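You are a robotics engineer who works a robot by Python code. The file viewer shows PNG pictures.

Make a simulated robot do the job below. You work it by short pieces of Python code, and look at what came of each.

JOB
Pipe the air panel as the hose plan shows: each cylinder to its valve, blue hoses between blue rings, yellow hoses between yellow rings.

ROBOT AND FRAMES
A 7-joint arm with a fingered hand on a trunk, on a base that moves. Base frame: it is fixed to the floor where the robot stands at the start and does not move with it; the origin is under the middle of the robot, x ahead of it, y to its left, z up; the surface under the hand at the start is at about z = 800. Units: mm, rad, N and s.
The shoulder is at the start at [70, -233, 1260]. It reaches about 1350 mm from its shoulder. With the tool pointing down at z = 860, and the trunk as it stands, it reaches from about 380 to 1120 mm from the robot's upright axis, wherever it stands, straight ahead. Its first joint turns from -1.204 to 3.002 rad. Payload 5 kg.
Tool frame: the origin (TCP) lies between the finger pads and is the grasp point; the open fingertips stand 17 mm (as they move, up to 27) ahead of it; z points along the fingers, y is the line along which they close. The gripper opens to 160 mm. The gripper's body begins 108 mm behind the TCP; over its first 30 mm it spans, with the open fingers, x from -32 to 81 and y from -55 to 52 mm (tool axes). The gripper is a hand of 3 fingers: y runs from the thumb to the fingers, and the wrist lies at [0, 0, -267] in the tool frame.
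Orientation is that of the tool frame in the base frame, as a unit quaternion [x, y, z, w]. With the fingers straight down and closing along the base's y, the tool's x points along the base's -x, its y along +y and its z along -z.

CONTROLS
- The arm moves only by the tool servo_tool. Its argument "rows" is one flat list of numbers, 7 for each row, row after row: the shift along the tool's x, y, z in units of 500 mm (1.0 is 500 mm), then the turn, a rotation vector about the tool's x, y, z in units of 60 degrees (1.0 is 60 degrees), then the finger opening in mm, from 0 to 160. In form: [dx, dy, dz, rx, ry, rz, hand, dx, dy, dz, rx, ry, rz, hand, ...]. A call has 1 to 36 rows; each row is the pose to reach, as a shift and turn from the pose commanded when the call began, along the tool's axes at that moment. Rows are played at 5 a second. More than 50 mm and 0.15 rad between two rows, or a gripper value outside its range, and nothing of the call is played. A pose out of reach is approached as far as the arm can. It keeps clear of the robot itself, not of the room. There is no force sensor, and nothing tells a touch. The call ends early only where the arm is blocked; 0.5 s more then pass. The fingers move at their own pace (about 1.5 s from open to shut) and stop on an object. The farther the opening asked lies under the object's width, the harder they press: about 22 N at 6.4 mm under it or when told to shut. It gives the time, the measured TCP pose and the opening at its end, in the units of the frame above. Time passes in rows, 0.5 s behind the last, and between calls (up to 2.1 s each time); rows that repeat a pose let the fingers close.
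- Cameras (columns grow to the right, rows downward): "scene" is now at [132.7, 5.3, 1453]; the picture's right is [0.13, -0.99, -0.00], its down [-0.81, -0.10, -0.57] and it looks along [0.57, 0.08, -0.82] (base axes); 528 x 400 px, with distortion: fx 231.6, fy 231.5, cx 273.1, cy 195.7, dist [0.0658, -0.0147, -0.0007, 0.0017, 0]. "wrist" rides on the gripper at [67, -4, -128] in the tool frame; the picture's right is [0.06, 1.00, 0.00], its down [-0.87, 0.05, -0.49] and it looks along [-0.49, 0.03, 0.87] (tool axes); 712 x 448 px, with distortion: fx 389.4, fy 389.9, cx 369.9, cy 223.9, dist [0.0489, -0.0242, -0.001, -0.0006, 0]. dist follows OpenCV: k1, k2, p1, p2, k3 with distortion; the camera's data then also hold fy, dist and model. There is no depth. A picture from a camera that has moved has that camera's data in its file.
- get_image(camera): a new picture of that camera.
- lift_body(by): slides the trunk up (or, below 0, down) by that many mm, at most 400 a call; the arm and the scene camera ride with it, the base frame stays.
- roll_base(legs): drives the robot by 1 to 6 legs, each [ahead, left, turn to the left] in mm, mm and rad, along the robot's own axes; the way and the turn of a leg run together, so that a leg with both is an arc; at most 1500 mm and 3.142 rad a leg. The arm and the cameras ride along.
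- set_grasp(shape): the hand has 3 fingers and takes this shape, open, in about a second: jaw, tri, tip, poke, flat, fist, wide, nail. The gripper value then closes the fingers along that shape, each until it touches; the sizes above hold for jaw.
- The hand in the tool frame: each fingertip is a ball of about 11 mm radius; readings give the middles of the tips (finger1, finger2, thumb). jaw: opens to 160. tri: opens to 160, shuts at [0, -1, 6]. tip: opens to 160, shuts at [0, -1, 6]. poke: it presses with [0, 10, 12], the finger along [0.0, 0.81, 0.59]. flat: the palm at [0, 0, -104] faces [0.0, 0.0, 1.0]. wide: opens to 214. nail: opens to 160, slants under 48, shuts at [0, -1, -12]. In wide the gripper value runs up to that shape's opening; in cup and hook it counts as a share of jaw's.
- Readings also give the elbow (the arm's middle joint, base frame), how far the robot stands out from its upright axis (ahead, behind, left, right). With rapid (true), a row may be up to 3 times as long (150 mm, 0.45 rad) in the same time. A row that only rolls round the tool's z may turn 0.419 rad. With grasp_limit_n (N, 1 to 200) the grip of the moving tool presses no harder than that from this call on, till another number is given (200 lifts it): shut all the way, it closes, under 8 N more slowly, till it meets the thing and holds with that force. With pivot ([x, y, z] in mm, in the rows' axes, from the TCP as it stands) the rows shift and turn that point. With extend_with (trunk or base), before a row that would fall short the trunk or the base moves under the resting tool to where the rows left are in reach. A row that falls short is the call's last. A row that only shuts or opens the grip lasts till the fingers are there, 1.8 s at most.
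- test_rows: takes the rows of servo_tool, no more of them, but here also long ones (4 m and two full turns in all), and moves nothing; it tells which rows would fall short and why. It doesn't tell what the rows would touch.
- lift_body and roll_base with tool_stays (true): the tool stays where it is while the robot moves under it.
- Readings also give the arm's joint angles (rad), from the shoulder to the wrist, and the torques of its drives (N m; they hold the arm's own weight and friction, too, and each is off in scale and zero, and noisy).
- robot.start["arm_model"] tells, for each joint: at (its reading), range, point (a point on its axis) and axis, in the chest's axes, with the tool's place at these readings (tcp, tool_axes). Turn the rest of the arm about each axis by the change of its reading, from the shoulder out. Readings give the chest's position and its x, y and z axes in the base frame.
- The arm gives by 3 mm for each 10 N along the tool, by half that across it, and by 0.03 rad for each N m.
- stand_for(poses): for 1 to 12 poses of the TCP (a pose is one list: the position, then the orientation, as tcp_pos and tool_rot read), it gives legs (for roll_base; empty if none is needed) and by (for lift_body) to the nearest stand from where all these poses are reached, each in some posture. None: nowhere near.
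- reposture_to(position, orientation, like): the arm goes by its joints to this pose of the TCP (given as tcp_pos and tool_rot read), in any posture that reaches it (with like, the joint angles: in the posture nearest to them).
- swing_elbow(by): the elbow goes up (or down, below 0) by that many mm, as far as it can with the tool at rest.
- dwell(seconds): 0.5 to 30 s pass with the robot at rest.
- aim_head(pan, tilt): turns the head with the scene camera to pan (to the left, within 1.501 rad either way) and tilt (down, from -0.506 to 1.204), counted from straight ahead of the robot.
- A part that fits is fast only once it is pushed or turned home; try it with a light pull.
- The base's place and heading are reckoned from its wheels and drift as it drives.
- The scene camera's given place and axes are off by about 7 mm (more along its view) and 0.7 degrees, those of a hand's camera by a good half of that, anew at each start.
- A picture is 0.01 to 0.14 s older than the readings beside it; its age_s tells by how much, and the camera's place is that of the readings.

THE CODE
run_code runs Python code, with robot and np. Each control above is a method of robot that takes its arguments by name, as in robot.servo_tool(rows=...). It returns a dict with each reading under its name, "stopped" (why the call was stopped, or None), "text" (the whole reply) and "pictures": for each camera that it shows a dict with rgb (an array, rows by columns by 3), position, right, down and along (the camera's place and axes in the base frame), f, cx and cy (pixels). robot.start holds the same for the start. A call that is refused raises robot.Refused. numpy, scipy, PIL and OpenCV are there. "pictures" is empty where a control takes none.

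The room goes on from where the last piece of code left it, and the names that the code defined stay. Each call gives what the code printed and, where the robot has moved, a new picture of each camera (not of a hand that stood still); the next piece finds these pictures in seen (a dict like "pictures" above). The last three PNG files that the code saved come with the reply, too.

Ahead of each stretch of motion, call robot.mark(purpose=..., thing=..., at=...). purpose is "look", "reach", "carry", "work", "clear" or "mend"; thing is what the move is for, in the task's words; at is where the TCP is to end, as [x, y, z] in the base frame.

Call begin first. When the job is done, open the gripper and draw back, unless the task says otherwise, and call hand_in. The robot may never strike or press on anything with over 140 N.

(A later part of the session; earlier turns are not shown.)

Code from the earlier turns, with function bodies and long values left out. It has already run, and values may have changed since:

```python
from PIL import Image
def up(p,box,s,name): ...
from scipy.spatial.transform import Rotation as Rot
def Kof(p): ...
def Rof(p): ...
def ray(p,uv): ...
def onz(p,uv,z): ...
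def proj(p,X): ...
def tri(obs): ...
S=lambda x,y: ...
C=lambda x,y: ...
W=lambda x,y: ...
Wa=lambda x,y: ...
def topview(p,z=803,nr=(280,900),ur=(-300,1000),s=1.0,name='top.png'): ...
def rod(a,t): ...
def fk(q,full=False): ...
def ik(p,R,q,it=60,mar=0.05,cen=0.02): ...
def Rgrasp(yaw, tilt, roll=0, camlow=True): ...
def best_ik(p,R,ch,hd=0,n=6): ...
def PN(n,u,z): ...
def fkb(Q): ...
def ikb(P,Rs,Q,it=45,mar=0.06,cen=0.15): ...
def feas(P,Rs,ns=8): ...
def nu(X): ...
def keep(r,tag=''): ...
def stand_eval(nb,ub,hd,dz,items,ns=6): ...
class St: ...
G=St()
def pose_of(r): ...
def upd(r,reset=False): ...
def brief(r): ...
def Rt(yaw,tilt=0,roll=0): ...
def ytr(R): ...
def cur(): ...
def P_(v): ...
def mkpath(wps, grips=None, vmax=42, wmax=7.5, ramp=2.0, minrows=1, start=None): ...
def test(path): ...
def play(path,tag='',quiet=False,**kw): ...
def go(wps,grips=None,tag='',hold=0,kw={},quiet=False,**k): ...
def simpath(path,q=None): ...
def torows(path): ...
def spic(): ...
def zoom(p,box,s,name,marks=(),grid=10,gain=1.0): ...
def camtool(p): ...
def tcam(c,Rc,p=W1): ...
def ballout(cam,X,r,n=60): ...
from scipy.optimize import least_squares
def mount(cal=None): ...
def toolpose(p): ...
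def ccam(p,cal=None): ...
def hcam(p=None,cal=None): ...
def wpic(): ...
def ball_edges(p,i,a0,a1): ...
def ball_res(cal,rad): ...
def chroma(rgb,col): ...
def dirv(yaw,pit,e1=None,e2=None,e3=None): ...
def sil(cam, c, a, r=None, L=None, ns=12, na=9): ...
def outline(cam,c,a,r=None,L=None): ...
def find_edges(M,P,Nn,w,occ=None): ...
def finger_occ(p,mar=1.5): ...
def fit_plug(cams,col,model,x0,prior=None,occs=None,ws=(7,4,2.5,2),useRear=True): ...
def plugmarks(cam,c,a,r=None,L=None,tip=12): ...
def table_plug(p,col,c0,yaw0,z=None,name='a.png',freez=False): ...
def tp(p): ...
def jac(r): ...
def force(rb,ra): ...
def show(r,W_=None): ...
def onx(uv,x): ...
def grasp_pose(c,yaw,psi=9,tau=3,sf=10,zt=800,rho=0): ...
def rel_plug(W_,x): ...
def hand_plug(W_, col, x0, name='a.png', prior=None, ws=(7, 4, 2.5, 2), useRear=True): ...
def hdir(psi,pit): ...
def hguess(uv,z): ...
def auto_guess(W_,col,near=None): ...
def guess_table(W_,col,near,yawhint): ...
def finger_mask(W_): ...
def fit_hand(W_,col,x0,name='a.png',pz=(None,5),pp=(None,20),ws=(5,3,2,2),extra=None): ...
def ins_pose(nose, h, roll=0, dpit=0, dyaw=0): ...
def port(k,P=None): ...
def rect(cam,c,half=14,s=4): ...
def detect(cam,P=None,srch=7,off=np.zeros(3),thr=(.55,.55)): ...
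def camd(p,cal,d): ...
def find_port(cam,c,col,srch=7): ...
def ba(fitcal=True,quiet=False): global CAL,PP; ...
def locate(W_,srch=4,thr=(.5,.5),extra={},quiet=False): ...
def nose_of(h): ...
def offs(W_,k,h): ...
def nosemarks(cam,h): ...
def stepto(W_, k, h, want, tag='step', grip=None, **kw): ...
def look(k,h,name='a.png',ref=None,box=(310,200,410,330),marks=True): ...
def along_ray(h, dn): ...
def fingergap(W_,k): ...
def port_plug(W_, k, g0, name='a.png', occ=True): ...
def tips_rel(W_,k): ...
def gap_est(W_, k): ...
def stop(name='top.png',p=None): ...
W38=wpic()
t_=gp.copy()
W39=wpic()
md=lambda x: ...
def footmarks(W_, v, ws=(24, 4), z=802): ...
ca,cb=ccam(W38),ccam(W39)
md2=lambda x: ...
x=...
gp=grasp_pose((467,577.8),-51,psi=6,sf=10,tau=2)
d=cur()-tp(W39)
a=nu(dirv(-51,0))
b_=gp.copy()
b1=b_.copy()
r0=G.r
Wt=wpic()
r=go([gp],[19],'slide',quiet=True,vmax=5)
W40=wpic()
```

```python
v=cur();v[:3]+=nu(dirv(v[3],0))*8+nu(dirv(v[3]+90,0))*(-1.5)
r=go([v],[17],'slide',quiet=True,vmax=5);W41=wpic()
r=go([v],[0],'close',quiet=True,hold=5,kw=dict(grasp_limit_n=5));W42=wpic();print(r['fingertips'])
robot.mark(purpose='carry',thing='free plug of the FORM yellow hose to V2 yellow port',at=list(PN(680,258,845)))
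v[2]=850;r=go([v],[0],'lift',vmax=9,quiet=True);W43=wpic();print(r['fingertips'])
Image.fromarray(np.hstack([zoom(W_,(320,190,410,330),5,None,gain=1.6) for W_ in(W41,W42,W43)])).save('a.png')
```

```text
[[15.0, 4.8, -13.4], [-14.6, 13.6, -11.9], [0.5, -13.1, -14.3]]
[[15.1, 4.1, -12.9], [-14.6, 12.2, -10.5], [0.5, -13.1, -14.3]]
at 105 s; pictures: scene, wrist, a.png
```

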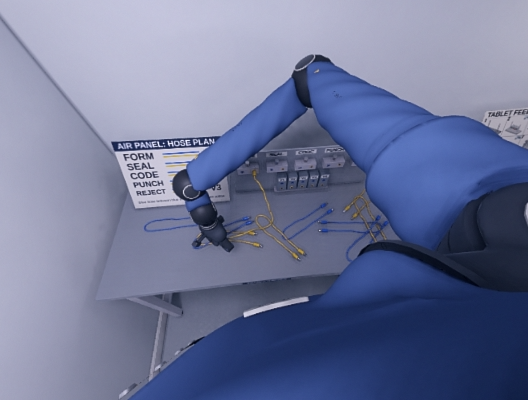

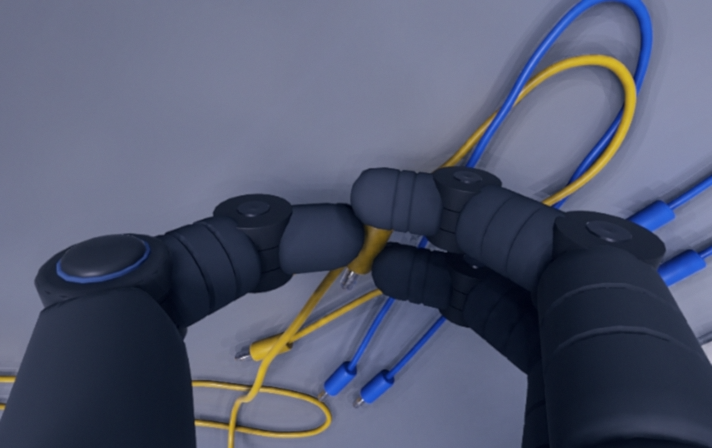

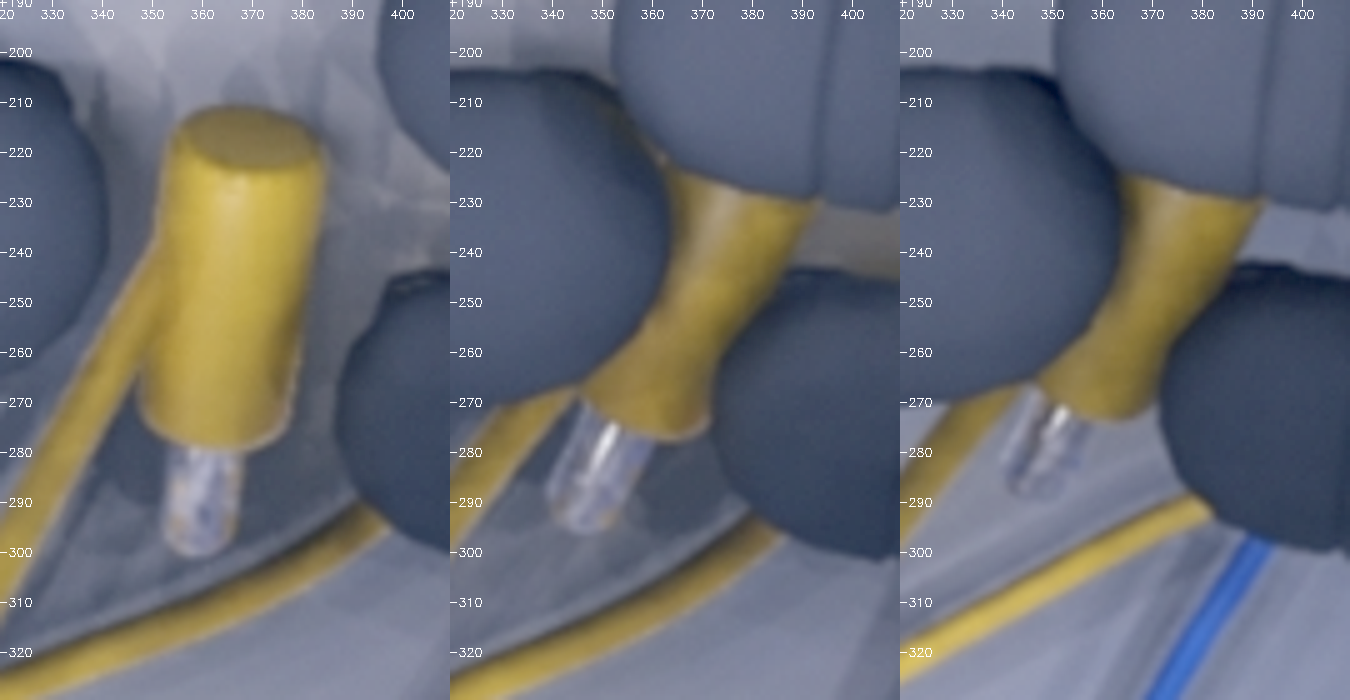

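```python
p=mkpath([[465,580,915,-42,3,0],[500,440,960,-5,6,0]],vmax=26,wmax=6);simpath(p)
r=play(p,'carry');W44=wpic();s_=spic()
zoom(W44,(270,160,470,340),5,'a.png',gain=1.5);zoom(s_,(190,130,330,270),7,'b.png');
```

```text
ok [ 1.5   0.58 -2.07  2.22 -1.21 -0.46  2.02] elbow [ 655.41  100.03 1485.93]
t 107.8 nuz [499.47 439.72 959.3 ] ytr [-5.09  5.78 -0.16] w 0.0 tips [[15.4, 2.9, -13.1], [-14.6, 12.2, -10.5], [-0.1, -12.0, -13.0]] stopped None
   q [1.508, 0.552, -2.107, 2.211, -1.183, -0.468, 2.032] tau [39.79, 3.09, 14.31, -1.08, 0.14, 0.32, -0.13] elbow [ 655.27  114.57 1495.1 ] trunk [-929.0, 11.0]
   err nuz [-0.53 -0.28 -0.7 ] ang [-0.09 -0.22 -0.16]
at 108 s; pictures: scene, wrist, a.png, b.png
```

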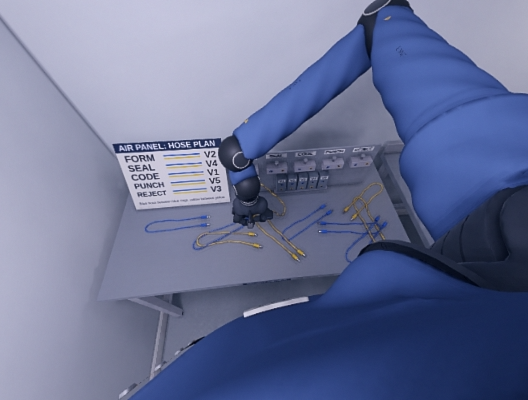

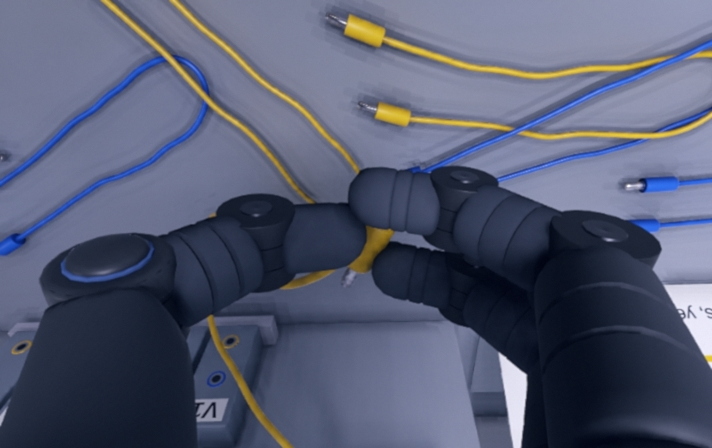

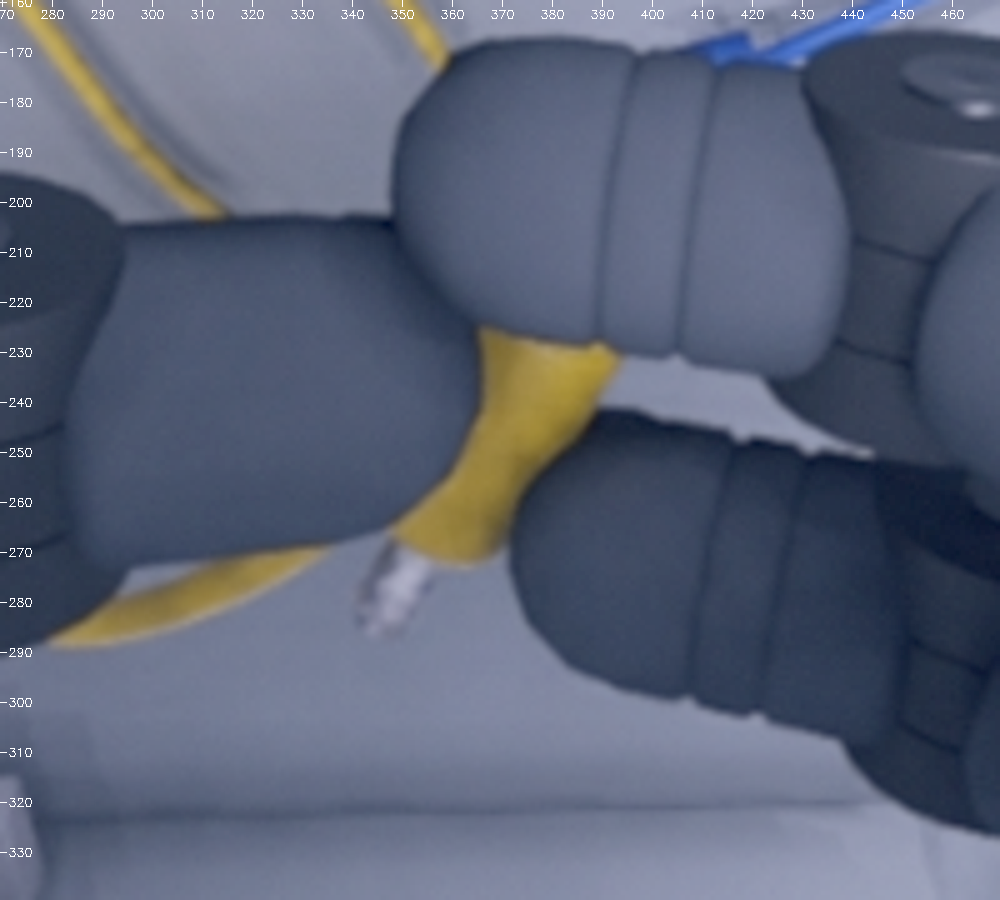

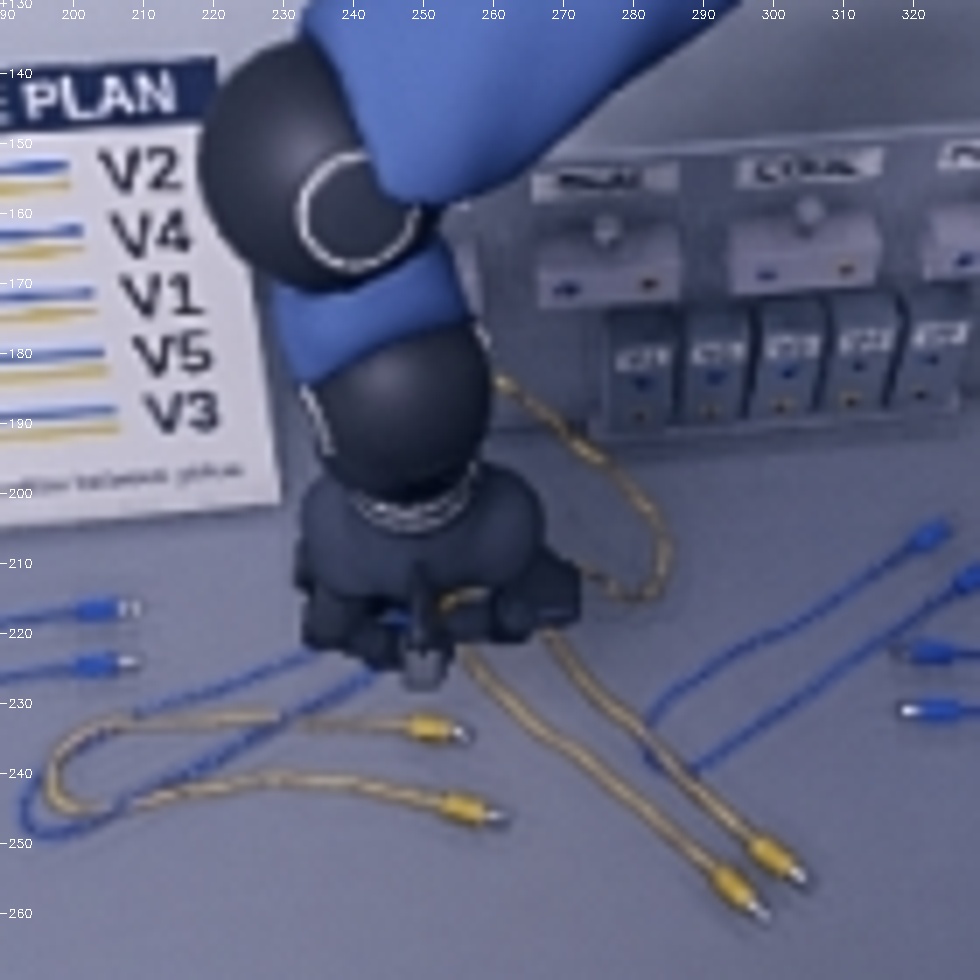

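```python
robot.mark(purpose='mend',thing='unfold the FORM yellow hose behind its plug',at=list(PN(490,110,1000)))
p=mkpath([[495,280,990,-25,6,0],[490,110,1000,-38,6,0]],vmax=24,wmax=5);simpath(p);test(p)
r=play(p,'unfold');W45=wpic();s_=spic()
zoom(W45,(270,160,470,340),5,'a.png',gain=1.5);zoom(s_,(230,130,370,270),7,'b.png');
```

```text
ok [ 1.4   1.37 -1.96  2.38 -1.24 -0.51  1.95] elbow [ 415.17 -265.3  1509.46]
every row is in reach
fingertips at the last pose, as now bent (base frame): [[493.0, -42.0, 1011.0], [518.0, -62.0, 1012.0], [488.0, -63.0, 1012.0]]
t 111.6 nuz [ 490.56  109.84 1000.1 ] ytr [-37.89   6.16  -0.04] w 0.0 tips [[15.4, 2.9, -13.1], [-14.6, 12.2, -10.5], [-0.1, -12.0, -13.0]] stopped None
   q [1.541, 1.344, -2.129, 2.389, -1.199, -0.527, 1.972] tau [18.68, 3.14, 12.49, 0.12, 0.3, 0.34, -0.44] elbow [ 427.1  -255.24 1526.3 ] trunk [-938.0, 2.0]
   err nuz [ 0.56 -0.16  0.1 ] ang [ 0.11  0.16 -0.04]
at 112 s; pictures: scene, wrist, a.png, b.png
```

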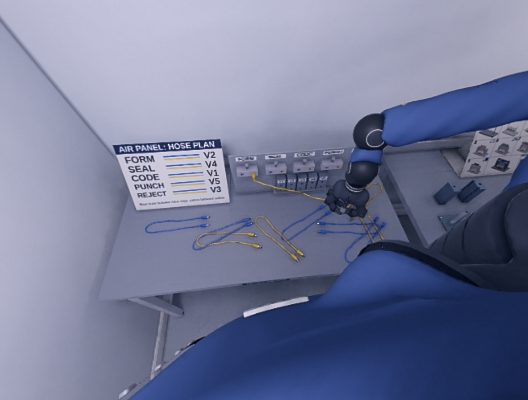

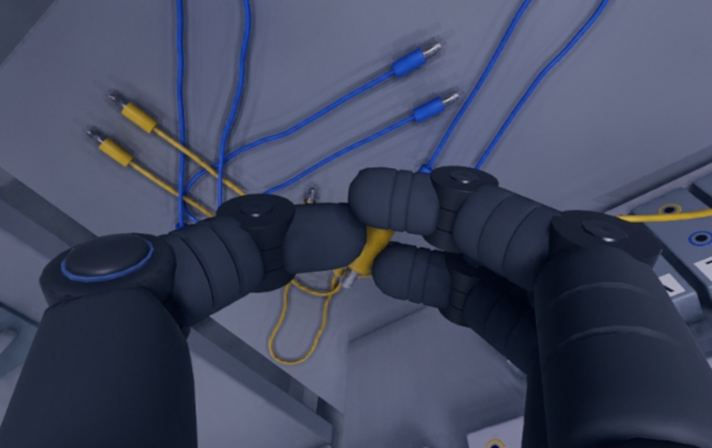

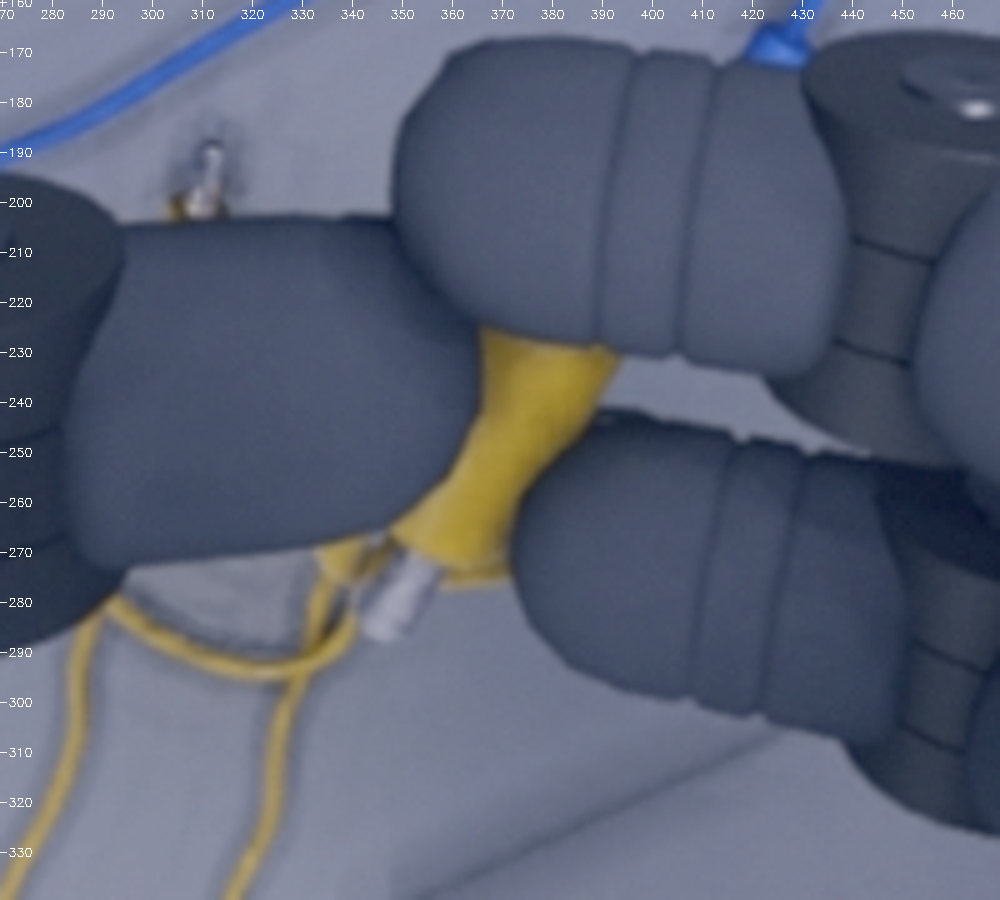

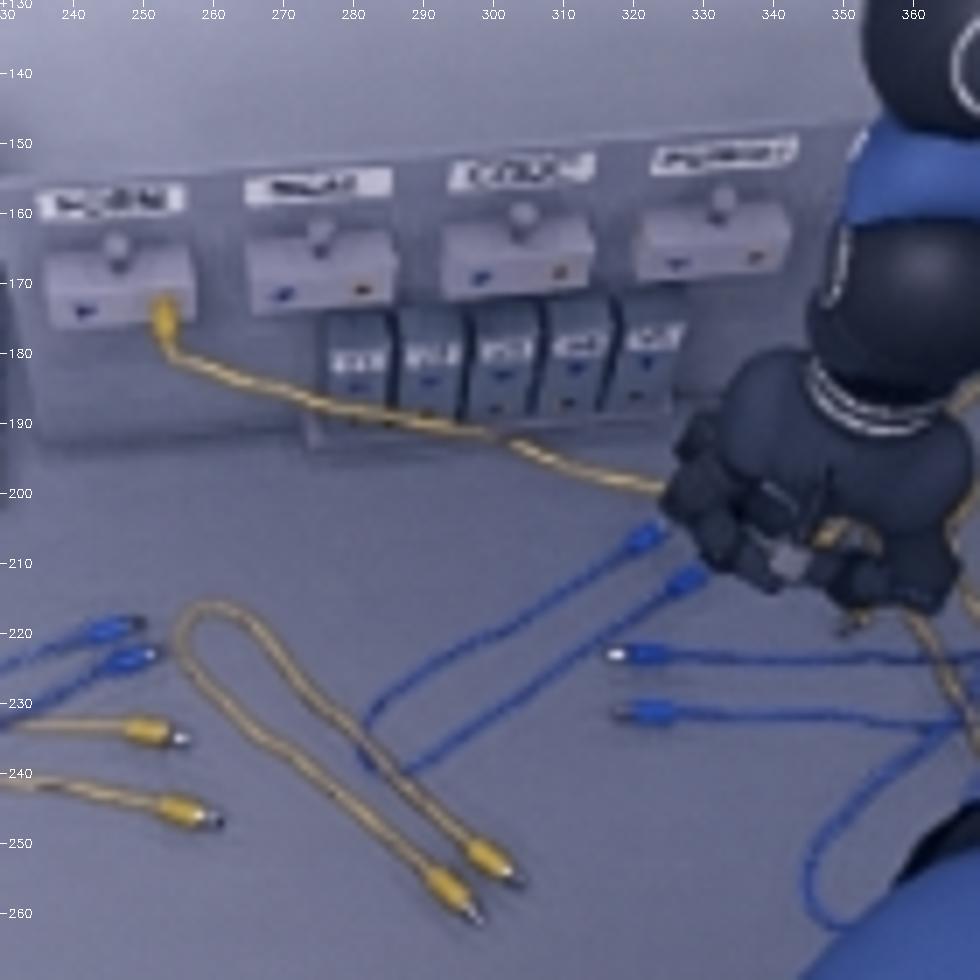

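```python
robot.mark(purpose='mend',thing='lay the folded plug down to take it afresh',at=list(PN(425,170,802)))
p=mkpath([[440,160,870,-42,6,0],[428,170,812,-42,4,0]],vmax=28,wmax=5);simpath(p)
r=play(p,'down',quiet=True);r0=r
v=cur();v[2]=802.5;v[4]=2;r=go([v],None,'down',vmax=5,quiet=True);print(force(r,r0))
v2=v.copy();v2[2]=830;r=go([v,v+[0,0,2,0,0,0],v2],[20,30,30],'let go',vmax=6,quiet=True,minrows=7);W46=wpic()
zoom(W46,(250,130,490,340),5,'a.png',gain=1.4);
```

```text
ok [ 0.95  1.13 -1.9   2.16 -0.92 -0.75  1.92] elbow [ 468.5  -195.74 1382.4 ]
[0.58 2.21 1.68]
at 118 s; pictures: scene, wrist, a.png
```

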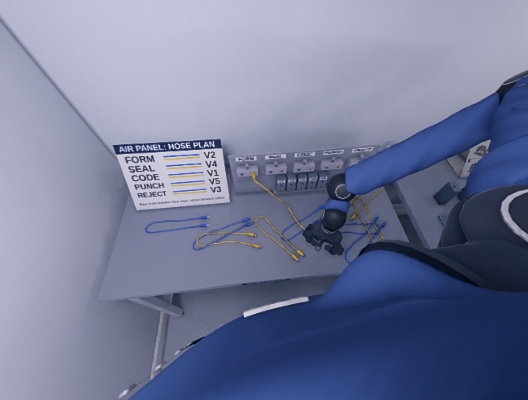

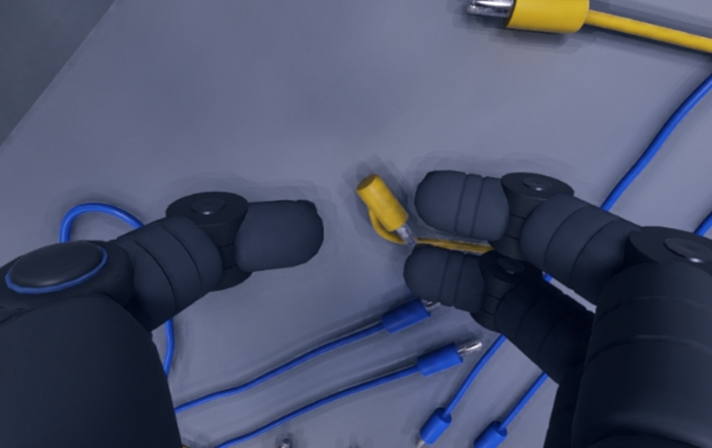

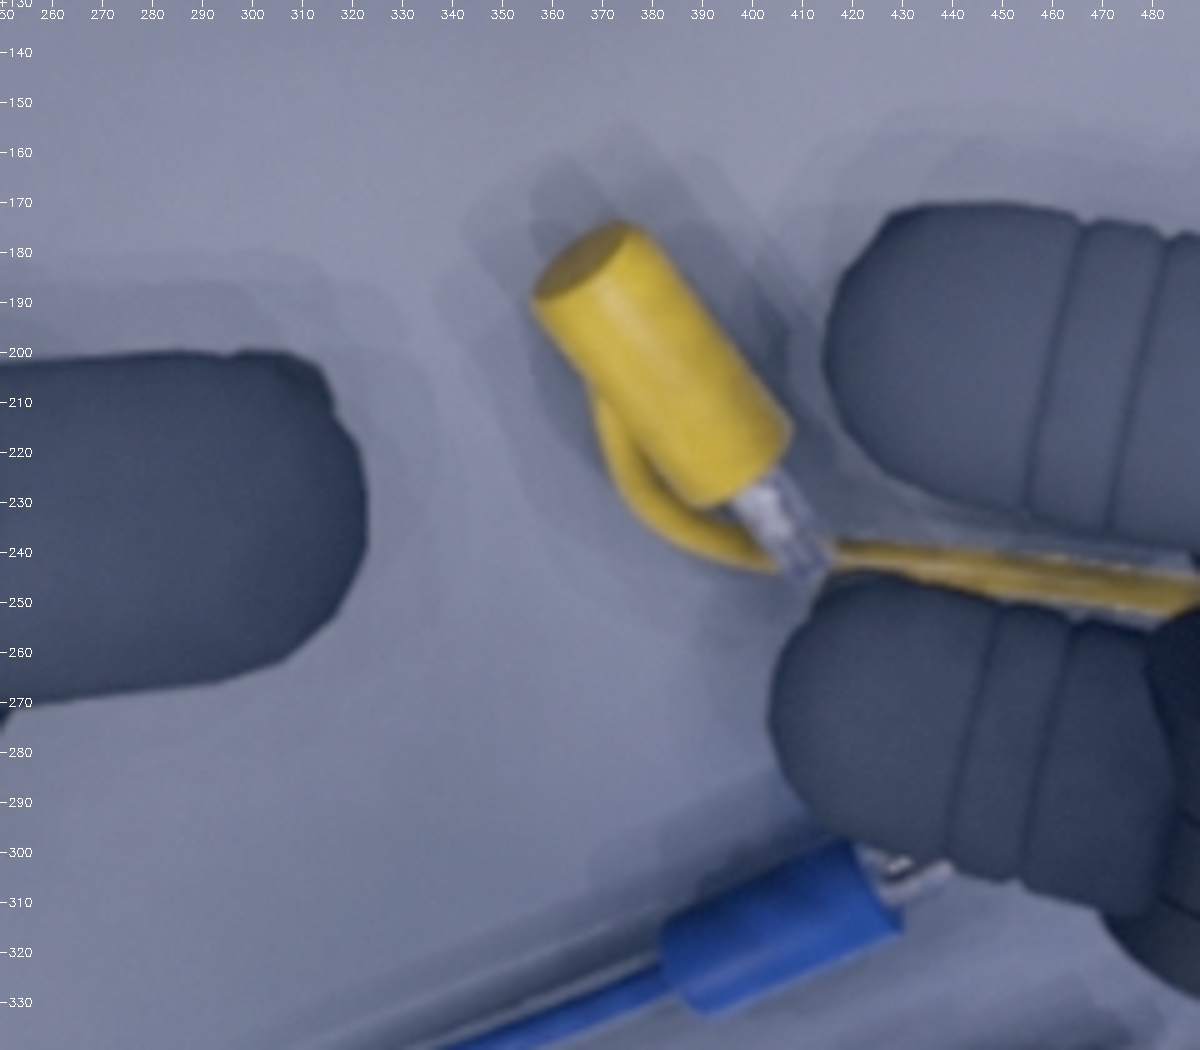

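```python
cam=ccam(W46)
pts=[nu(onz(cam,q,803)) for q in [(383,236),(420,240),(485,250)]];print(pts)
x=table_plug(W46,'y',*guess_table(W46,'y',(383,203,25),-5),name=None)
robot.mark(purpose='mend',thing='pinch the hose behind the folded plug',at=list(PN(480,225,801)))
r=go([[455,200,850,0,2,0],[478,222,845,42,1,0]],[24,24],'hover hose',vmax=25,wmax=8);W47=wpic()
```

```text
[array([455.16, 159.46, 803.  ]), array([467.92, 171.97, 803.  ]), array([492.14, 193.34, 803.  ])]
plug [439.48 170.52  -5.65 805.97  -0.09] rms 0.92 n 30
t 120.5 nuz [480.73 221.41 844.4 ] ytr [42.27  1.17 -0.  ] w 24.4 tips [[15.5, 22.5, -11.8], [-14.8, 23.3, -10.2], [0.3, -24.0, -12.9]] stopped None
   q [1.255, 1.038, -2.129, 2.154, -0.887, -0.581, 0.55] tau [26.19, 11.98, 11.18, 4.28, 0.65, 0.44, -0.15] elbow [ 529.42 -140.4  1438.4 ] trunk [-942.0, -3.0]
   err nuz [ 2.73 -0.59 -0.6 ] ang [ 0.27  0.17 -0.  ]
at 121 s; pictures: scene, wrist
```

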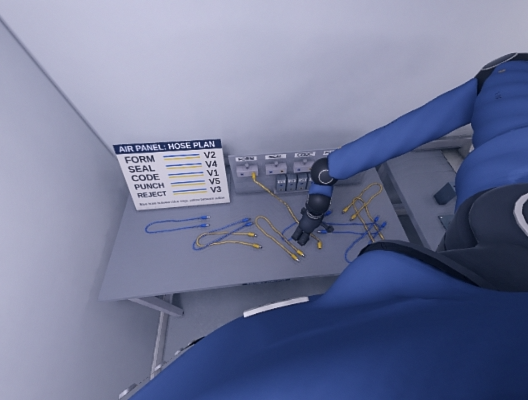

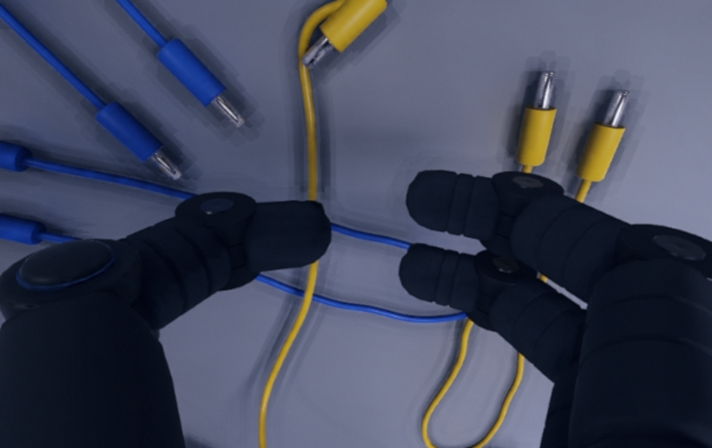

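```python
sA=s_;sB=spic();c47=ccam(W47)
def blob(p,uv,col,r=3):
    M=np.clip(chroma(p['rgb'],col)-(20 if col=='y' else 60),0,None);uv=np.array(uv,float)
    yy,xx=np.mgrid[:M.shape[0],:M.shape[1]]
    for i in range(5):
        w=M**2*np.exp(-((xx-uv[0])**2+(yy-uv[1])**2)/(2*r*r));uv=np.array([(w*xx).sum(),(w*yy).sum()])/w.sum()
    return uv
pairs=[]
for k,uv in [('FORMb',(241.7,174.2)),('SEALb',(269.8,171.7)),('SEALy',(281.3,170.8)),('CODEb',(298.2,169.3)),('CODEy',(309.5,168.3)),('PUNCHb',(326.3,167.2)),('PUNCHy',(337.3,166.3)),('V2b',(290.7,184)),('V3b',(301.2,183)),('V4b',(311.5,182.2)),('V5b',(321.8,181.2)),('V3y',(300.3,188)),('V4y',(310.3,187.2)),('V5y',(320.3,186.2))]:
    pairs.append((PN(*port(k)),np.array(uv)))
TP={}
for nm,W_,col,uvw,yh,uvs in [('y3b',W47,'y',(536,136),-138,(299,252)),('y3a',W47,'y',(601,153),-138,(294,256)),('b4b',W47,'b',(190,72),83,(323.5,231.5)),('b4a',W47,'b',(128,131),83,(322.5,223)),('y2b',W44,'y',(365,32),-100,(255.5,245.3)),('y2a',W44,'y',(393,114),-100,(250.5,234.3)),('b1b',W44,'b',(660,184),-87,(203,224.5))]:
    x=table_plug(W_,col,*guess_table(W_,col,(*uvw,18),yh),name=None);TP[nm]=x;pairs.append((PN(x[0],x[1],806),blob(sA,uvs,col,2)))
def scam(p,d=None):
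    d=SCAL if d is None else d;R=Rof(p);o=tcam(p['position']+R@d[:3],R@Rot.from_rotvec(d[3:]).as_matrix(),p);o['rgb']=p['rgb'];return o
s=least_squares(lambda d:np.r_[(proj(scam(sA,d),[a for a,b in pairs])-[b for a,b in pairs]).ravel()/.3,d[:3]/8,d[3:]/.012],np.zeros(6),loss='soft_l1');SCAL=s.x;print(SCAL*[1,1,1,1e3,1e3,1e3],np.std(s.fun))
def curve3d(camA,uvs,camB,poly,zr=(800,1000)):
    # points uvs of camA, on the curve poly of camB
    poly=np.array(poly,float);t=np.linspace(0,len(poly)-1,300);pl=np.c_[np.interp(t,range(len(poly)),poly[:,0]),np.interp(t,range(len(poly)),poly[:,1])];o=[]
    for uv in uvs:
        zs=np.arange(*zr,.5);p0,d=ray(camA,uv);X=p0+np.outer((zs-p0[2])/d[2],d);q=proj(camB,X);D=np.linalg.norm(q[:,None]-pl[None],axis=2).min(1);o.append(np.r_[nu(X[D.argmin()]),D.min()])
    return np.array(o)
zoom(sB,(240,160,340,270),9,'a.png');zoom(W47,(200,0,420,448),2,'b.png',grid=50);
```

```text
plug [ 413.68  258.16 -133.88  805.36   -0.37] rms 1.25 n 37
plug [ 397.23  285.33 -139.33  803.68   -0.61] rms 1.6 n 37
plug [499.35 138.35  84.23 804.63  -0.3 ] rms 0.91 n 37
plug [539.68 133.17  83.09 804.79  -0.04] rms 0.86 n 37
plug [ 457.24  436.78 -110.72  806.26   -0.12] rms 0.5 n 37
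plug [ 511.53  455.48 -106.72  806.03   -0.01] rms 0.33 n 37
plug [574.19 669.54 -88.6  805.91  -0.03] rms 0.9 n 32
[ 4.2   5.16 -4.39 -0.36  8.67 -1.93] 0.7021314494281141
at 121 s; pictures: a.png, b.png
```

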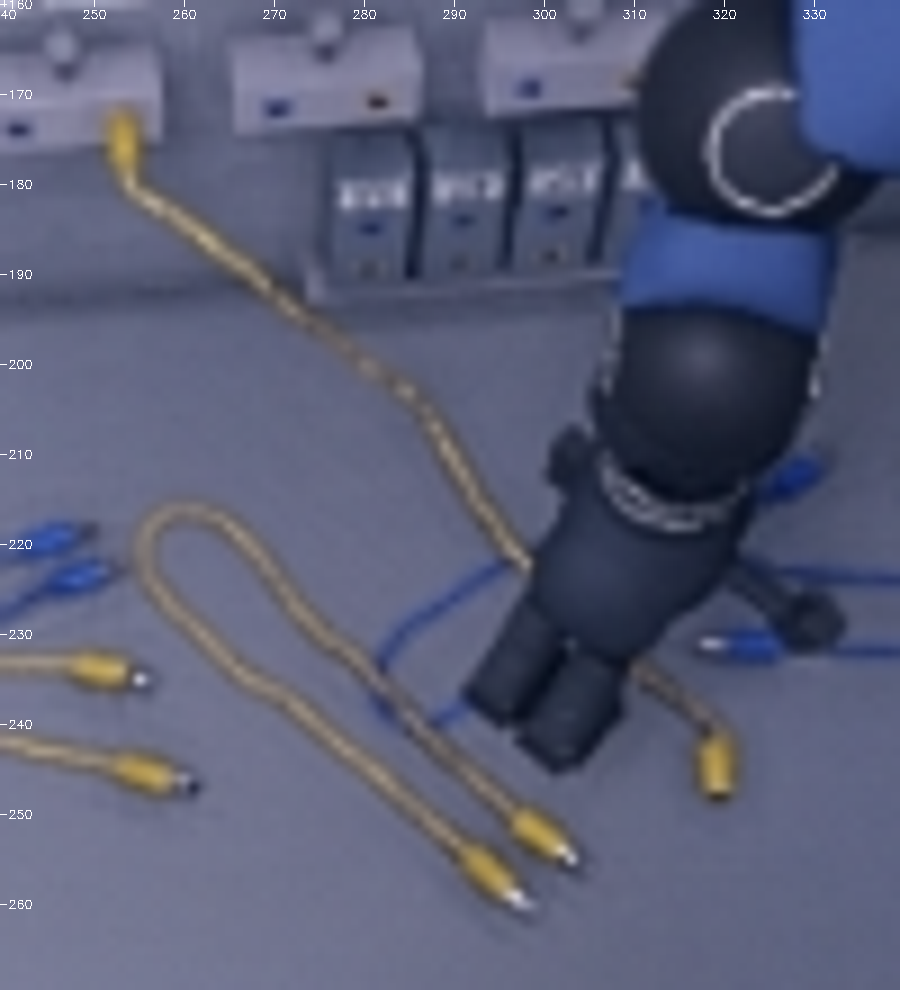

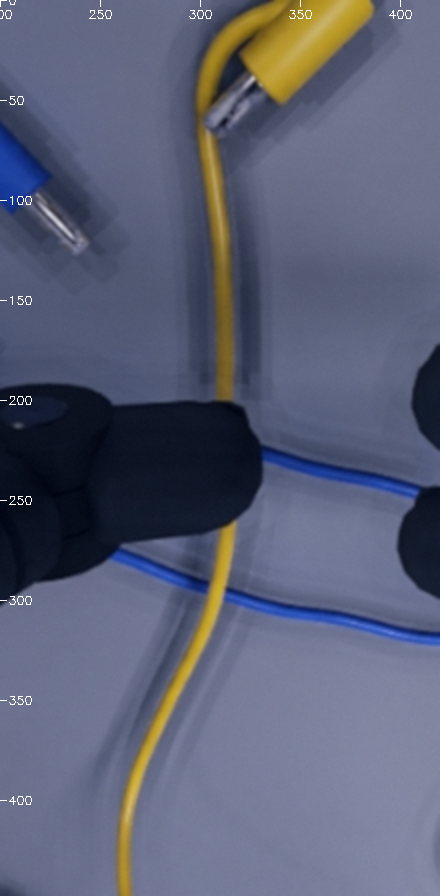

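```python
c=nu(onz(c47,(312.5,163),802.5));c2=nu(onz(c47,(313,195),802.5));yw=np.degrees(np.arctan2(*(c2-c)[1::-1]));print(c,yw)
v=np.r_[c[:2]+nu(dirv(yw+90,0))[:2]*.8,799.5,yw,0,0];m_=v.copy();m_[2]=812
r0=G.r;r=go([m_,v],[18,18],'land',quiet=True,vmax=12);W48=wpic();print(tp(W48),force(r,r0))
r=go([v],[0],'pinch hose',quiet=True,hold=6,kw=dict(grasp_limit_n=8));W49=wpic();print(r['fingertips'])
v[2]=830;r=go([v],[0],'lift',vmax=8,quiet=True);W50=wpic();print(r['fingertips'])
Image.fromarray(np.hstack([zoom(W_,(290,0,440,330),3,None,gain=1.6,grid=50) for W_ in(W48,W49,W50)])).save('a.png')
```

```text
[493.96 198.28 802.5 ] 42.257372706943585
[495.97 199.84 798.61  42.2   -0.15  -0.26] [-1.46  1.57 -1.63]
[[14.0, 6.1, -11.3], [-15.0, 4.8, -12.1], [0.3, -10.2, -12.5]]
[[15.1, 5.1, -10.6], [-15.0, 4.8, -12.1], [0.3, -10.2, -12.5]]
at 127 s; pictures: scene, wrist, a.png
```

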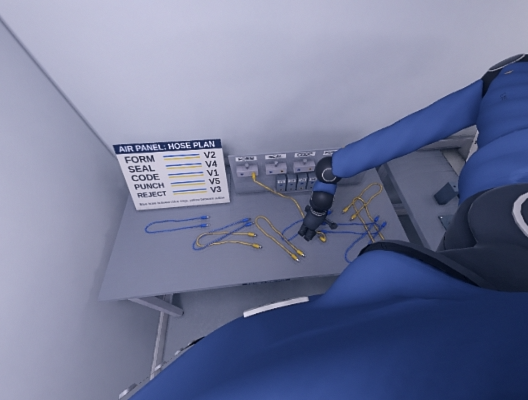

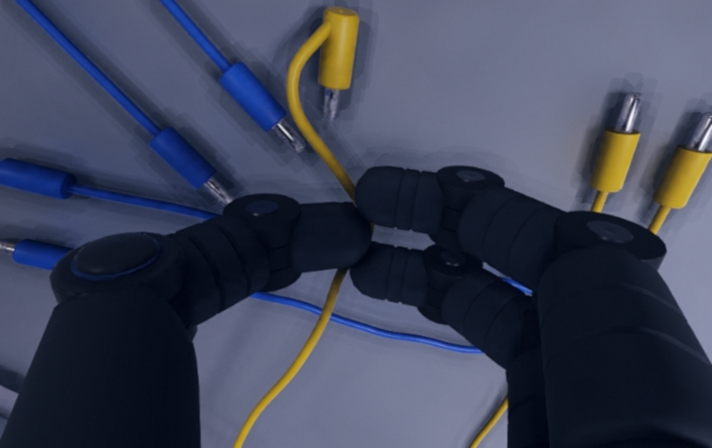

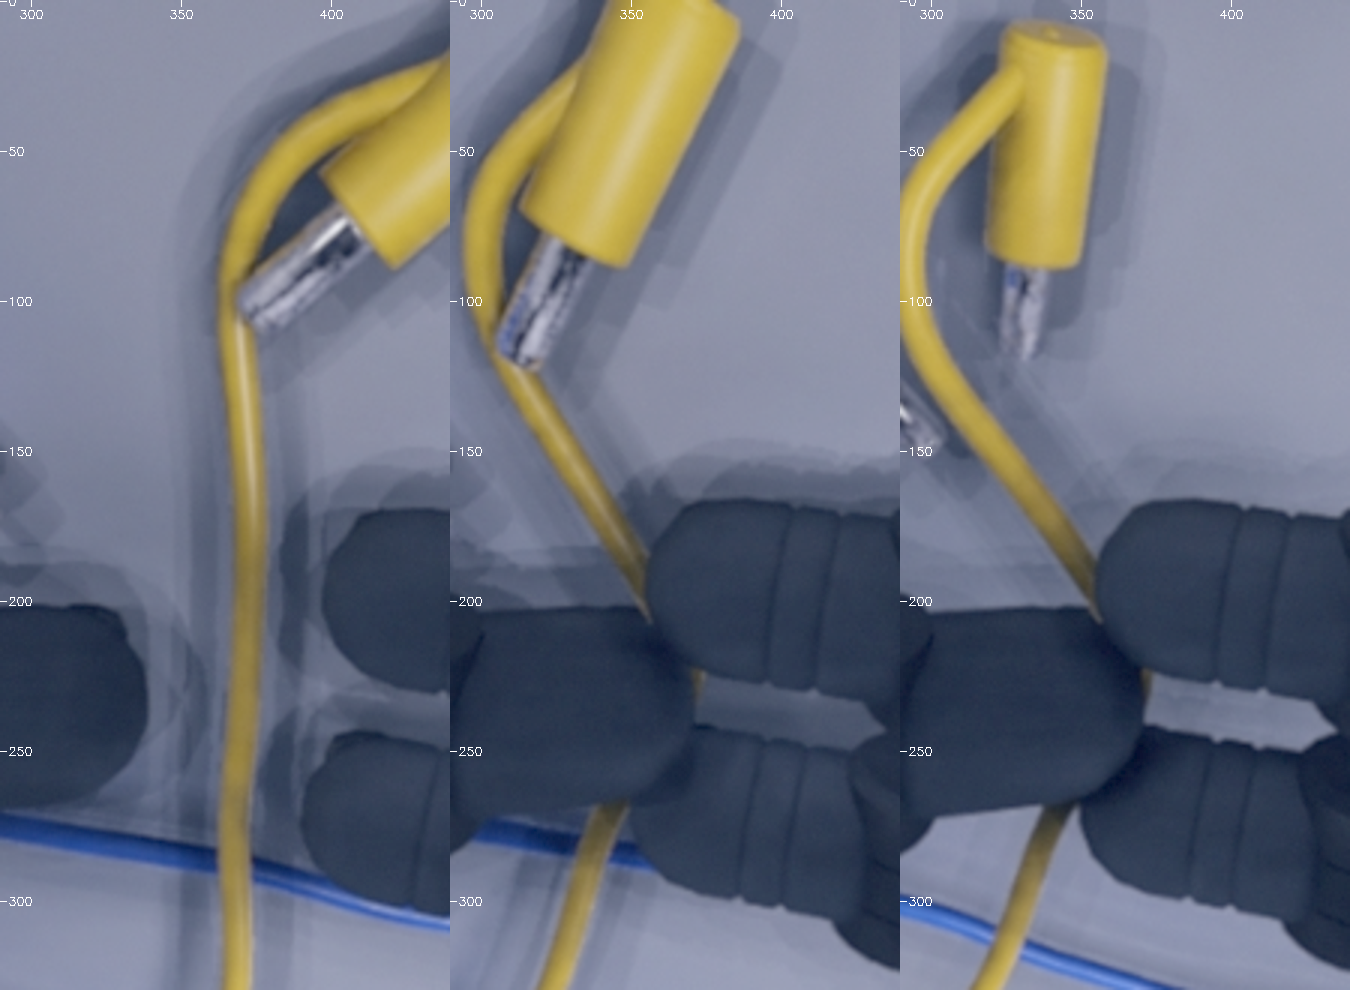

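```python
v=cur();v[2]=900;r=go([v],[0],'lift',vmax=20,quiet=True,hold=1);W51=wpic();s_=spic();zoom(s_,(270,180,350,260),10,'a.png');
```

```text
at 128 s; pictures: scene, wrist, a.png
```

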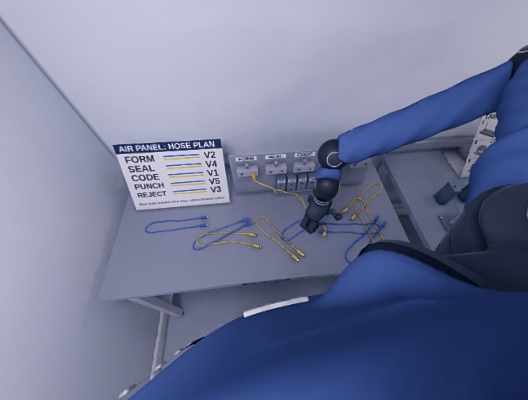

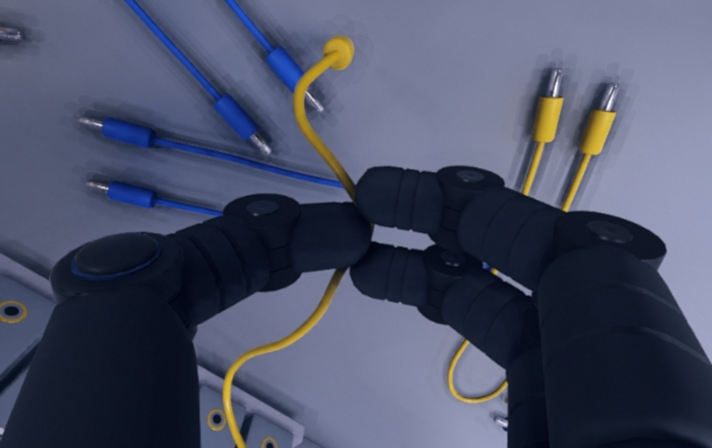

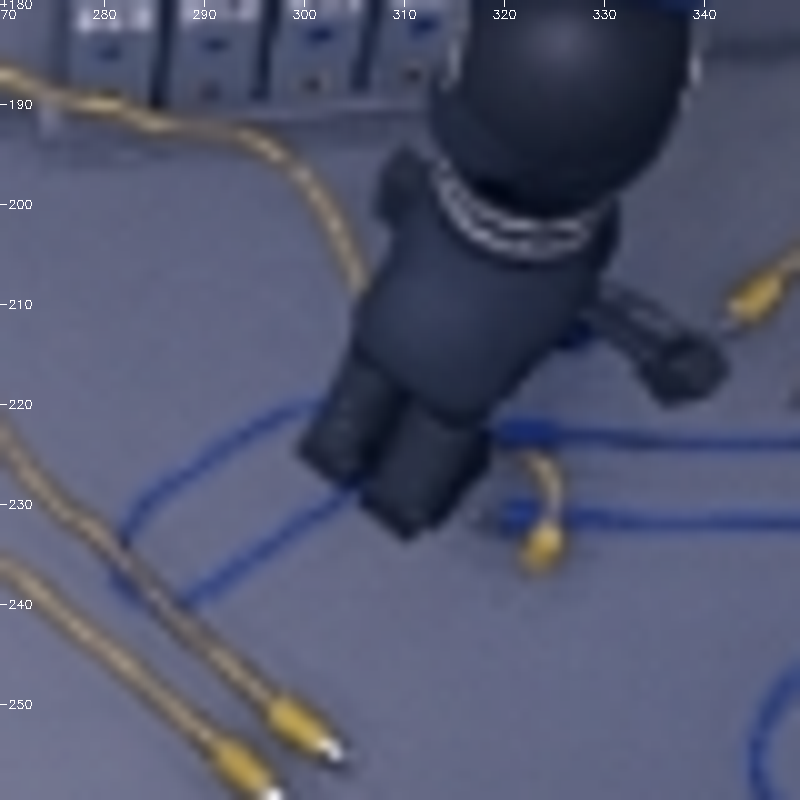

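```python
c51=ccam(W51);X,e=tri([(c51,(339,52)),(scam(s_),(324,233.5))]);print('rear',nu(X),e)
X2,e=tri([(c51,(297,100)),(scam(s_),(324.5,226.5))]);print('node',nu(X2),e)
zoom(W51,(280,20,380,130),7,'a.png')
o,d=ray(c51,(339,52));print('by size',nu(o+d/(d@c51['along'])*389.4*12/30))
t,R=toolpose(W51);J=R.T@(X-t);print(J,'end heading',np.degrees(np.arctan2(*nu(X-X2)[1::-1])))
```

```text
rear [467.16 150.29 851.95] [np.float64(0.22952239156768237), np.float64(0.22952239156751134)]
node [486.29 149.79 879.97] [np.float64(0.9971859728866934), np.float64(0.9971859728869379)]
by size [466.1  150.3  862.09]
[ 53.11 -15.2   47.28] end heading 178.4860953706621
at 128 s; pictures: a.png
```

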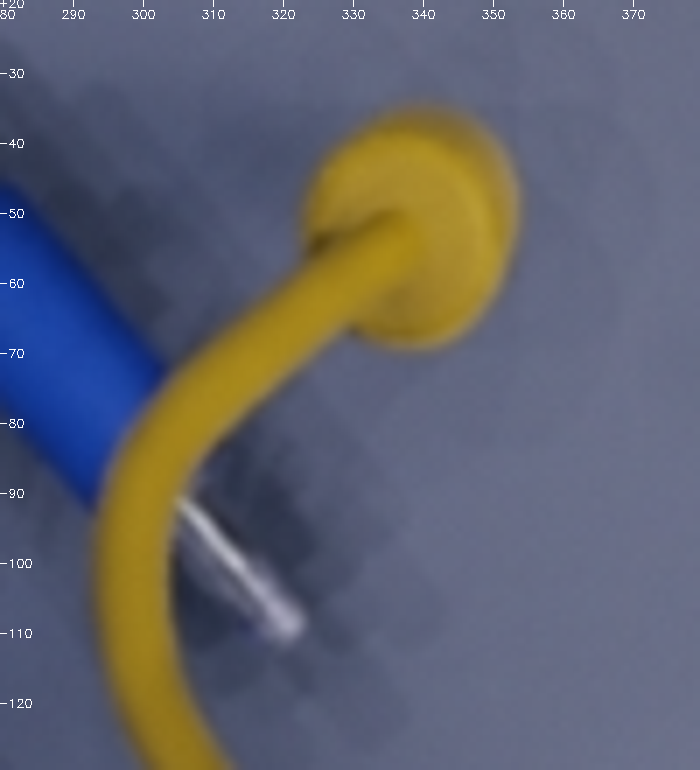

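```python
robot.mark(purpose='mend',thing='lay the unfolded plug down in front of the valves',at=list(PN(539,277,818)))
p1=mkpath([[540,215,915,110,0,0],[584,258,900,190,0,0]],vmax=20,wmax=7.5);simpath(p1);test(p1)
r=play(p1,'turn',quiet=True);W52=wpic();s_=spic();zoom(s_,(240,150,350,260),8,'a.png');
```

```text
ok [ 1.23  1.01 -1.84  2.03 -1.14 -0.4  -2.03] elbow [ 543.6  -131.41 1431.78]
every row is in reach
fingertips at the last pose, as now bent (base frame): [[651.0, 44.0, 911.0], [621.0, 49.0, 912.0], [638.0, 61.0, 912.0]]
at 134 s; pictures: scene, wrist, a.png
```

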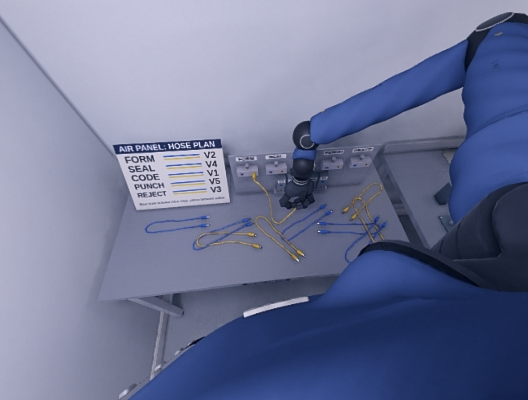

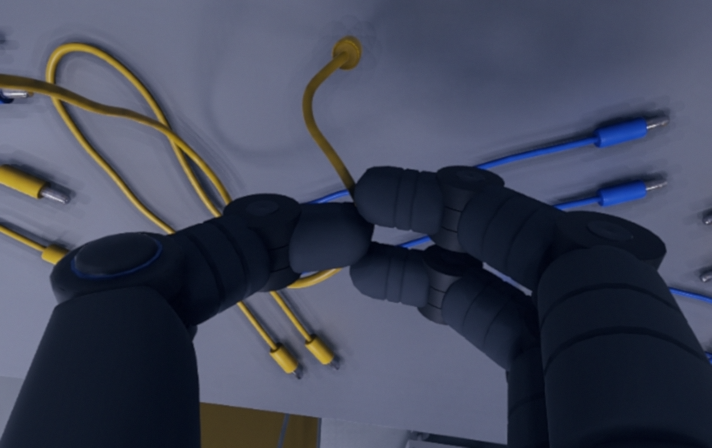

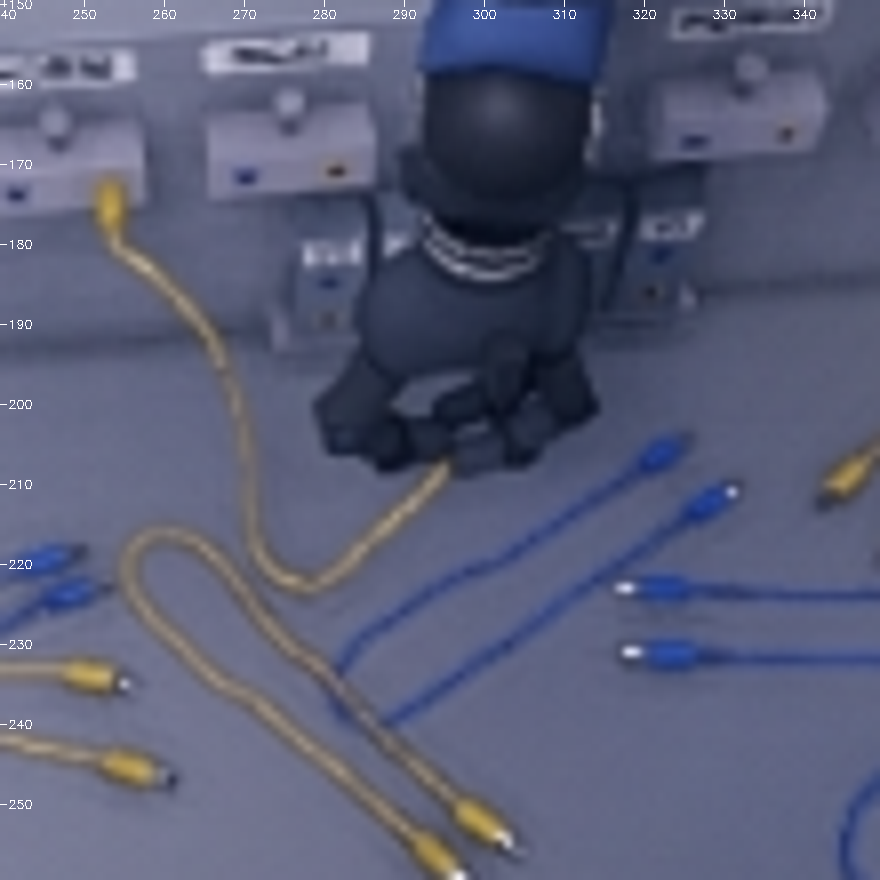

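```python
r=go([[582,259,882,190,0,0],[566,268,874,190,0,0],[550,277,852,190,0,0],[536,284,820,190,0,0]],None,'lay',vmax=12,quiet=True);W53=wpic()
v=cur();r=go([v,v+[0,0,3,0,0,0],v+[5,0,45,0,0,0]],[16,26,26],'let go',vmax=10,quiet=True,minrows=7);W54=wpic()
Image.fromarray(W53['rgb']).save('a.png')
```

```text
at 139 s; pictures: scene, wrist, a.png
```

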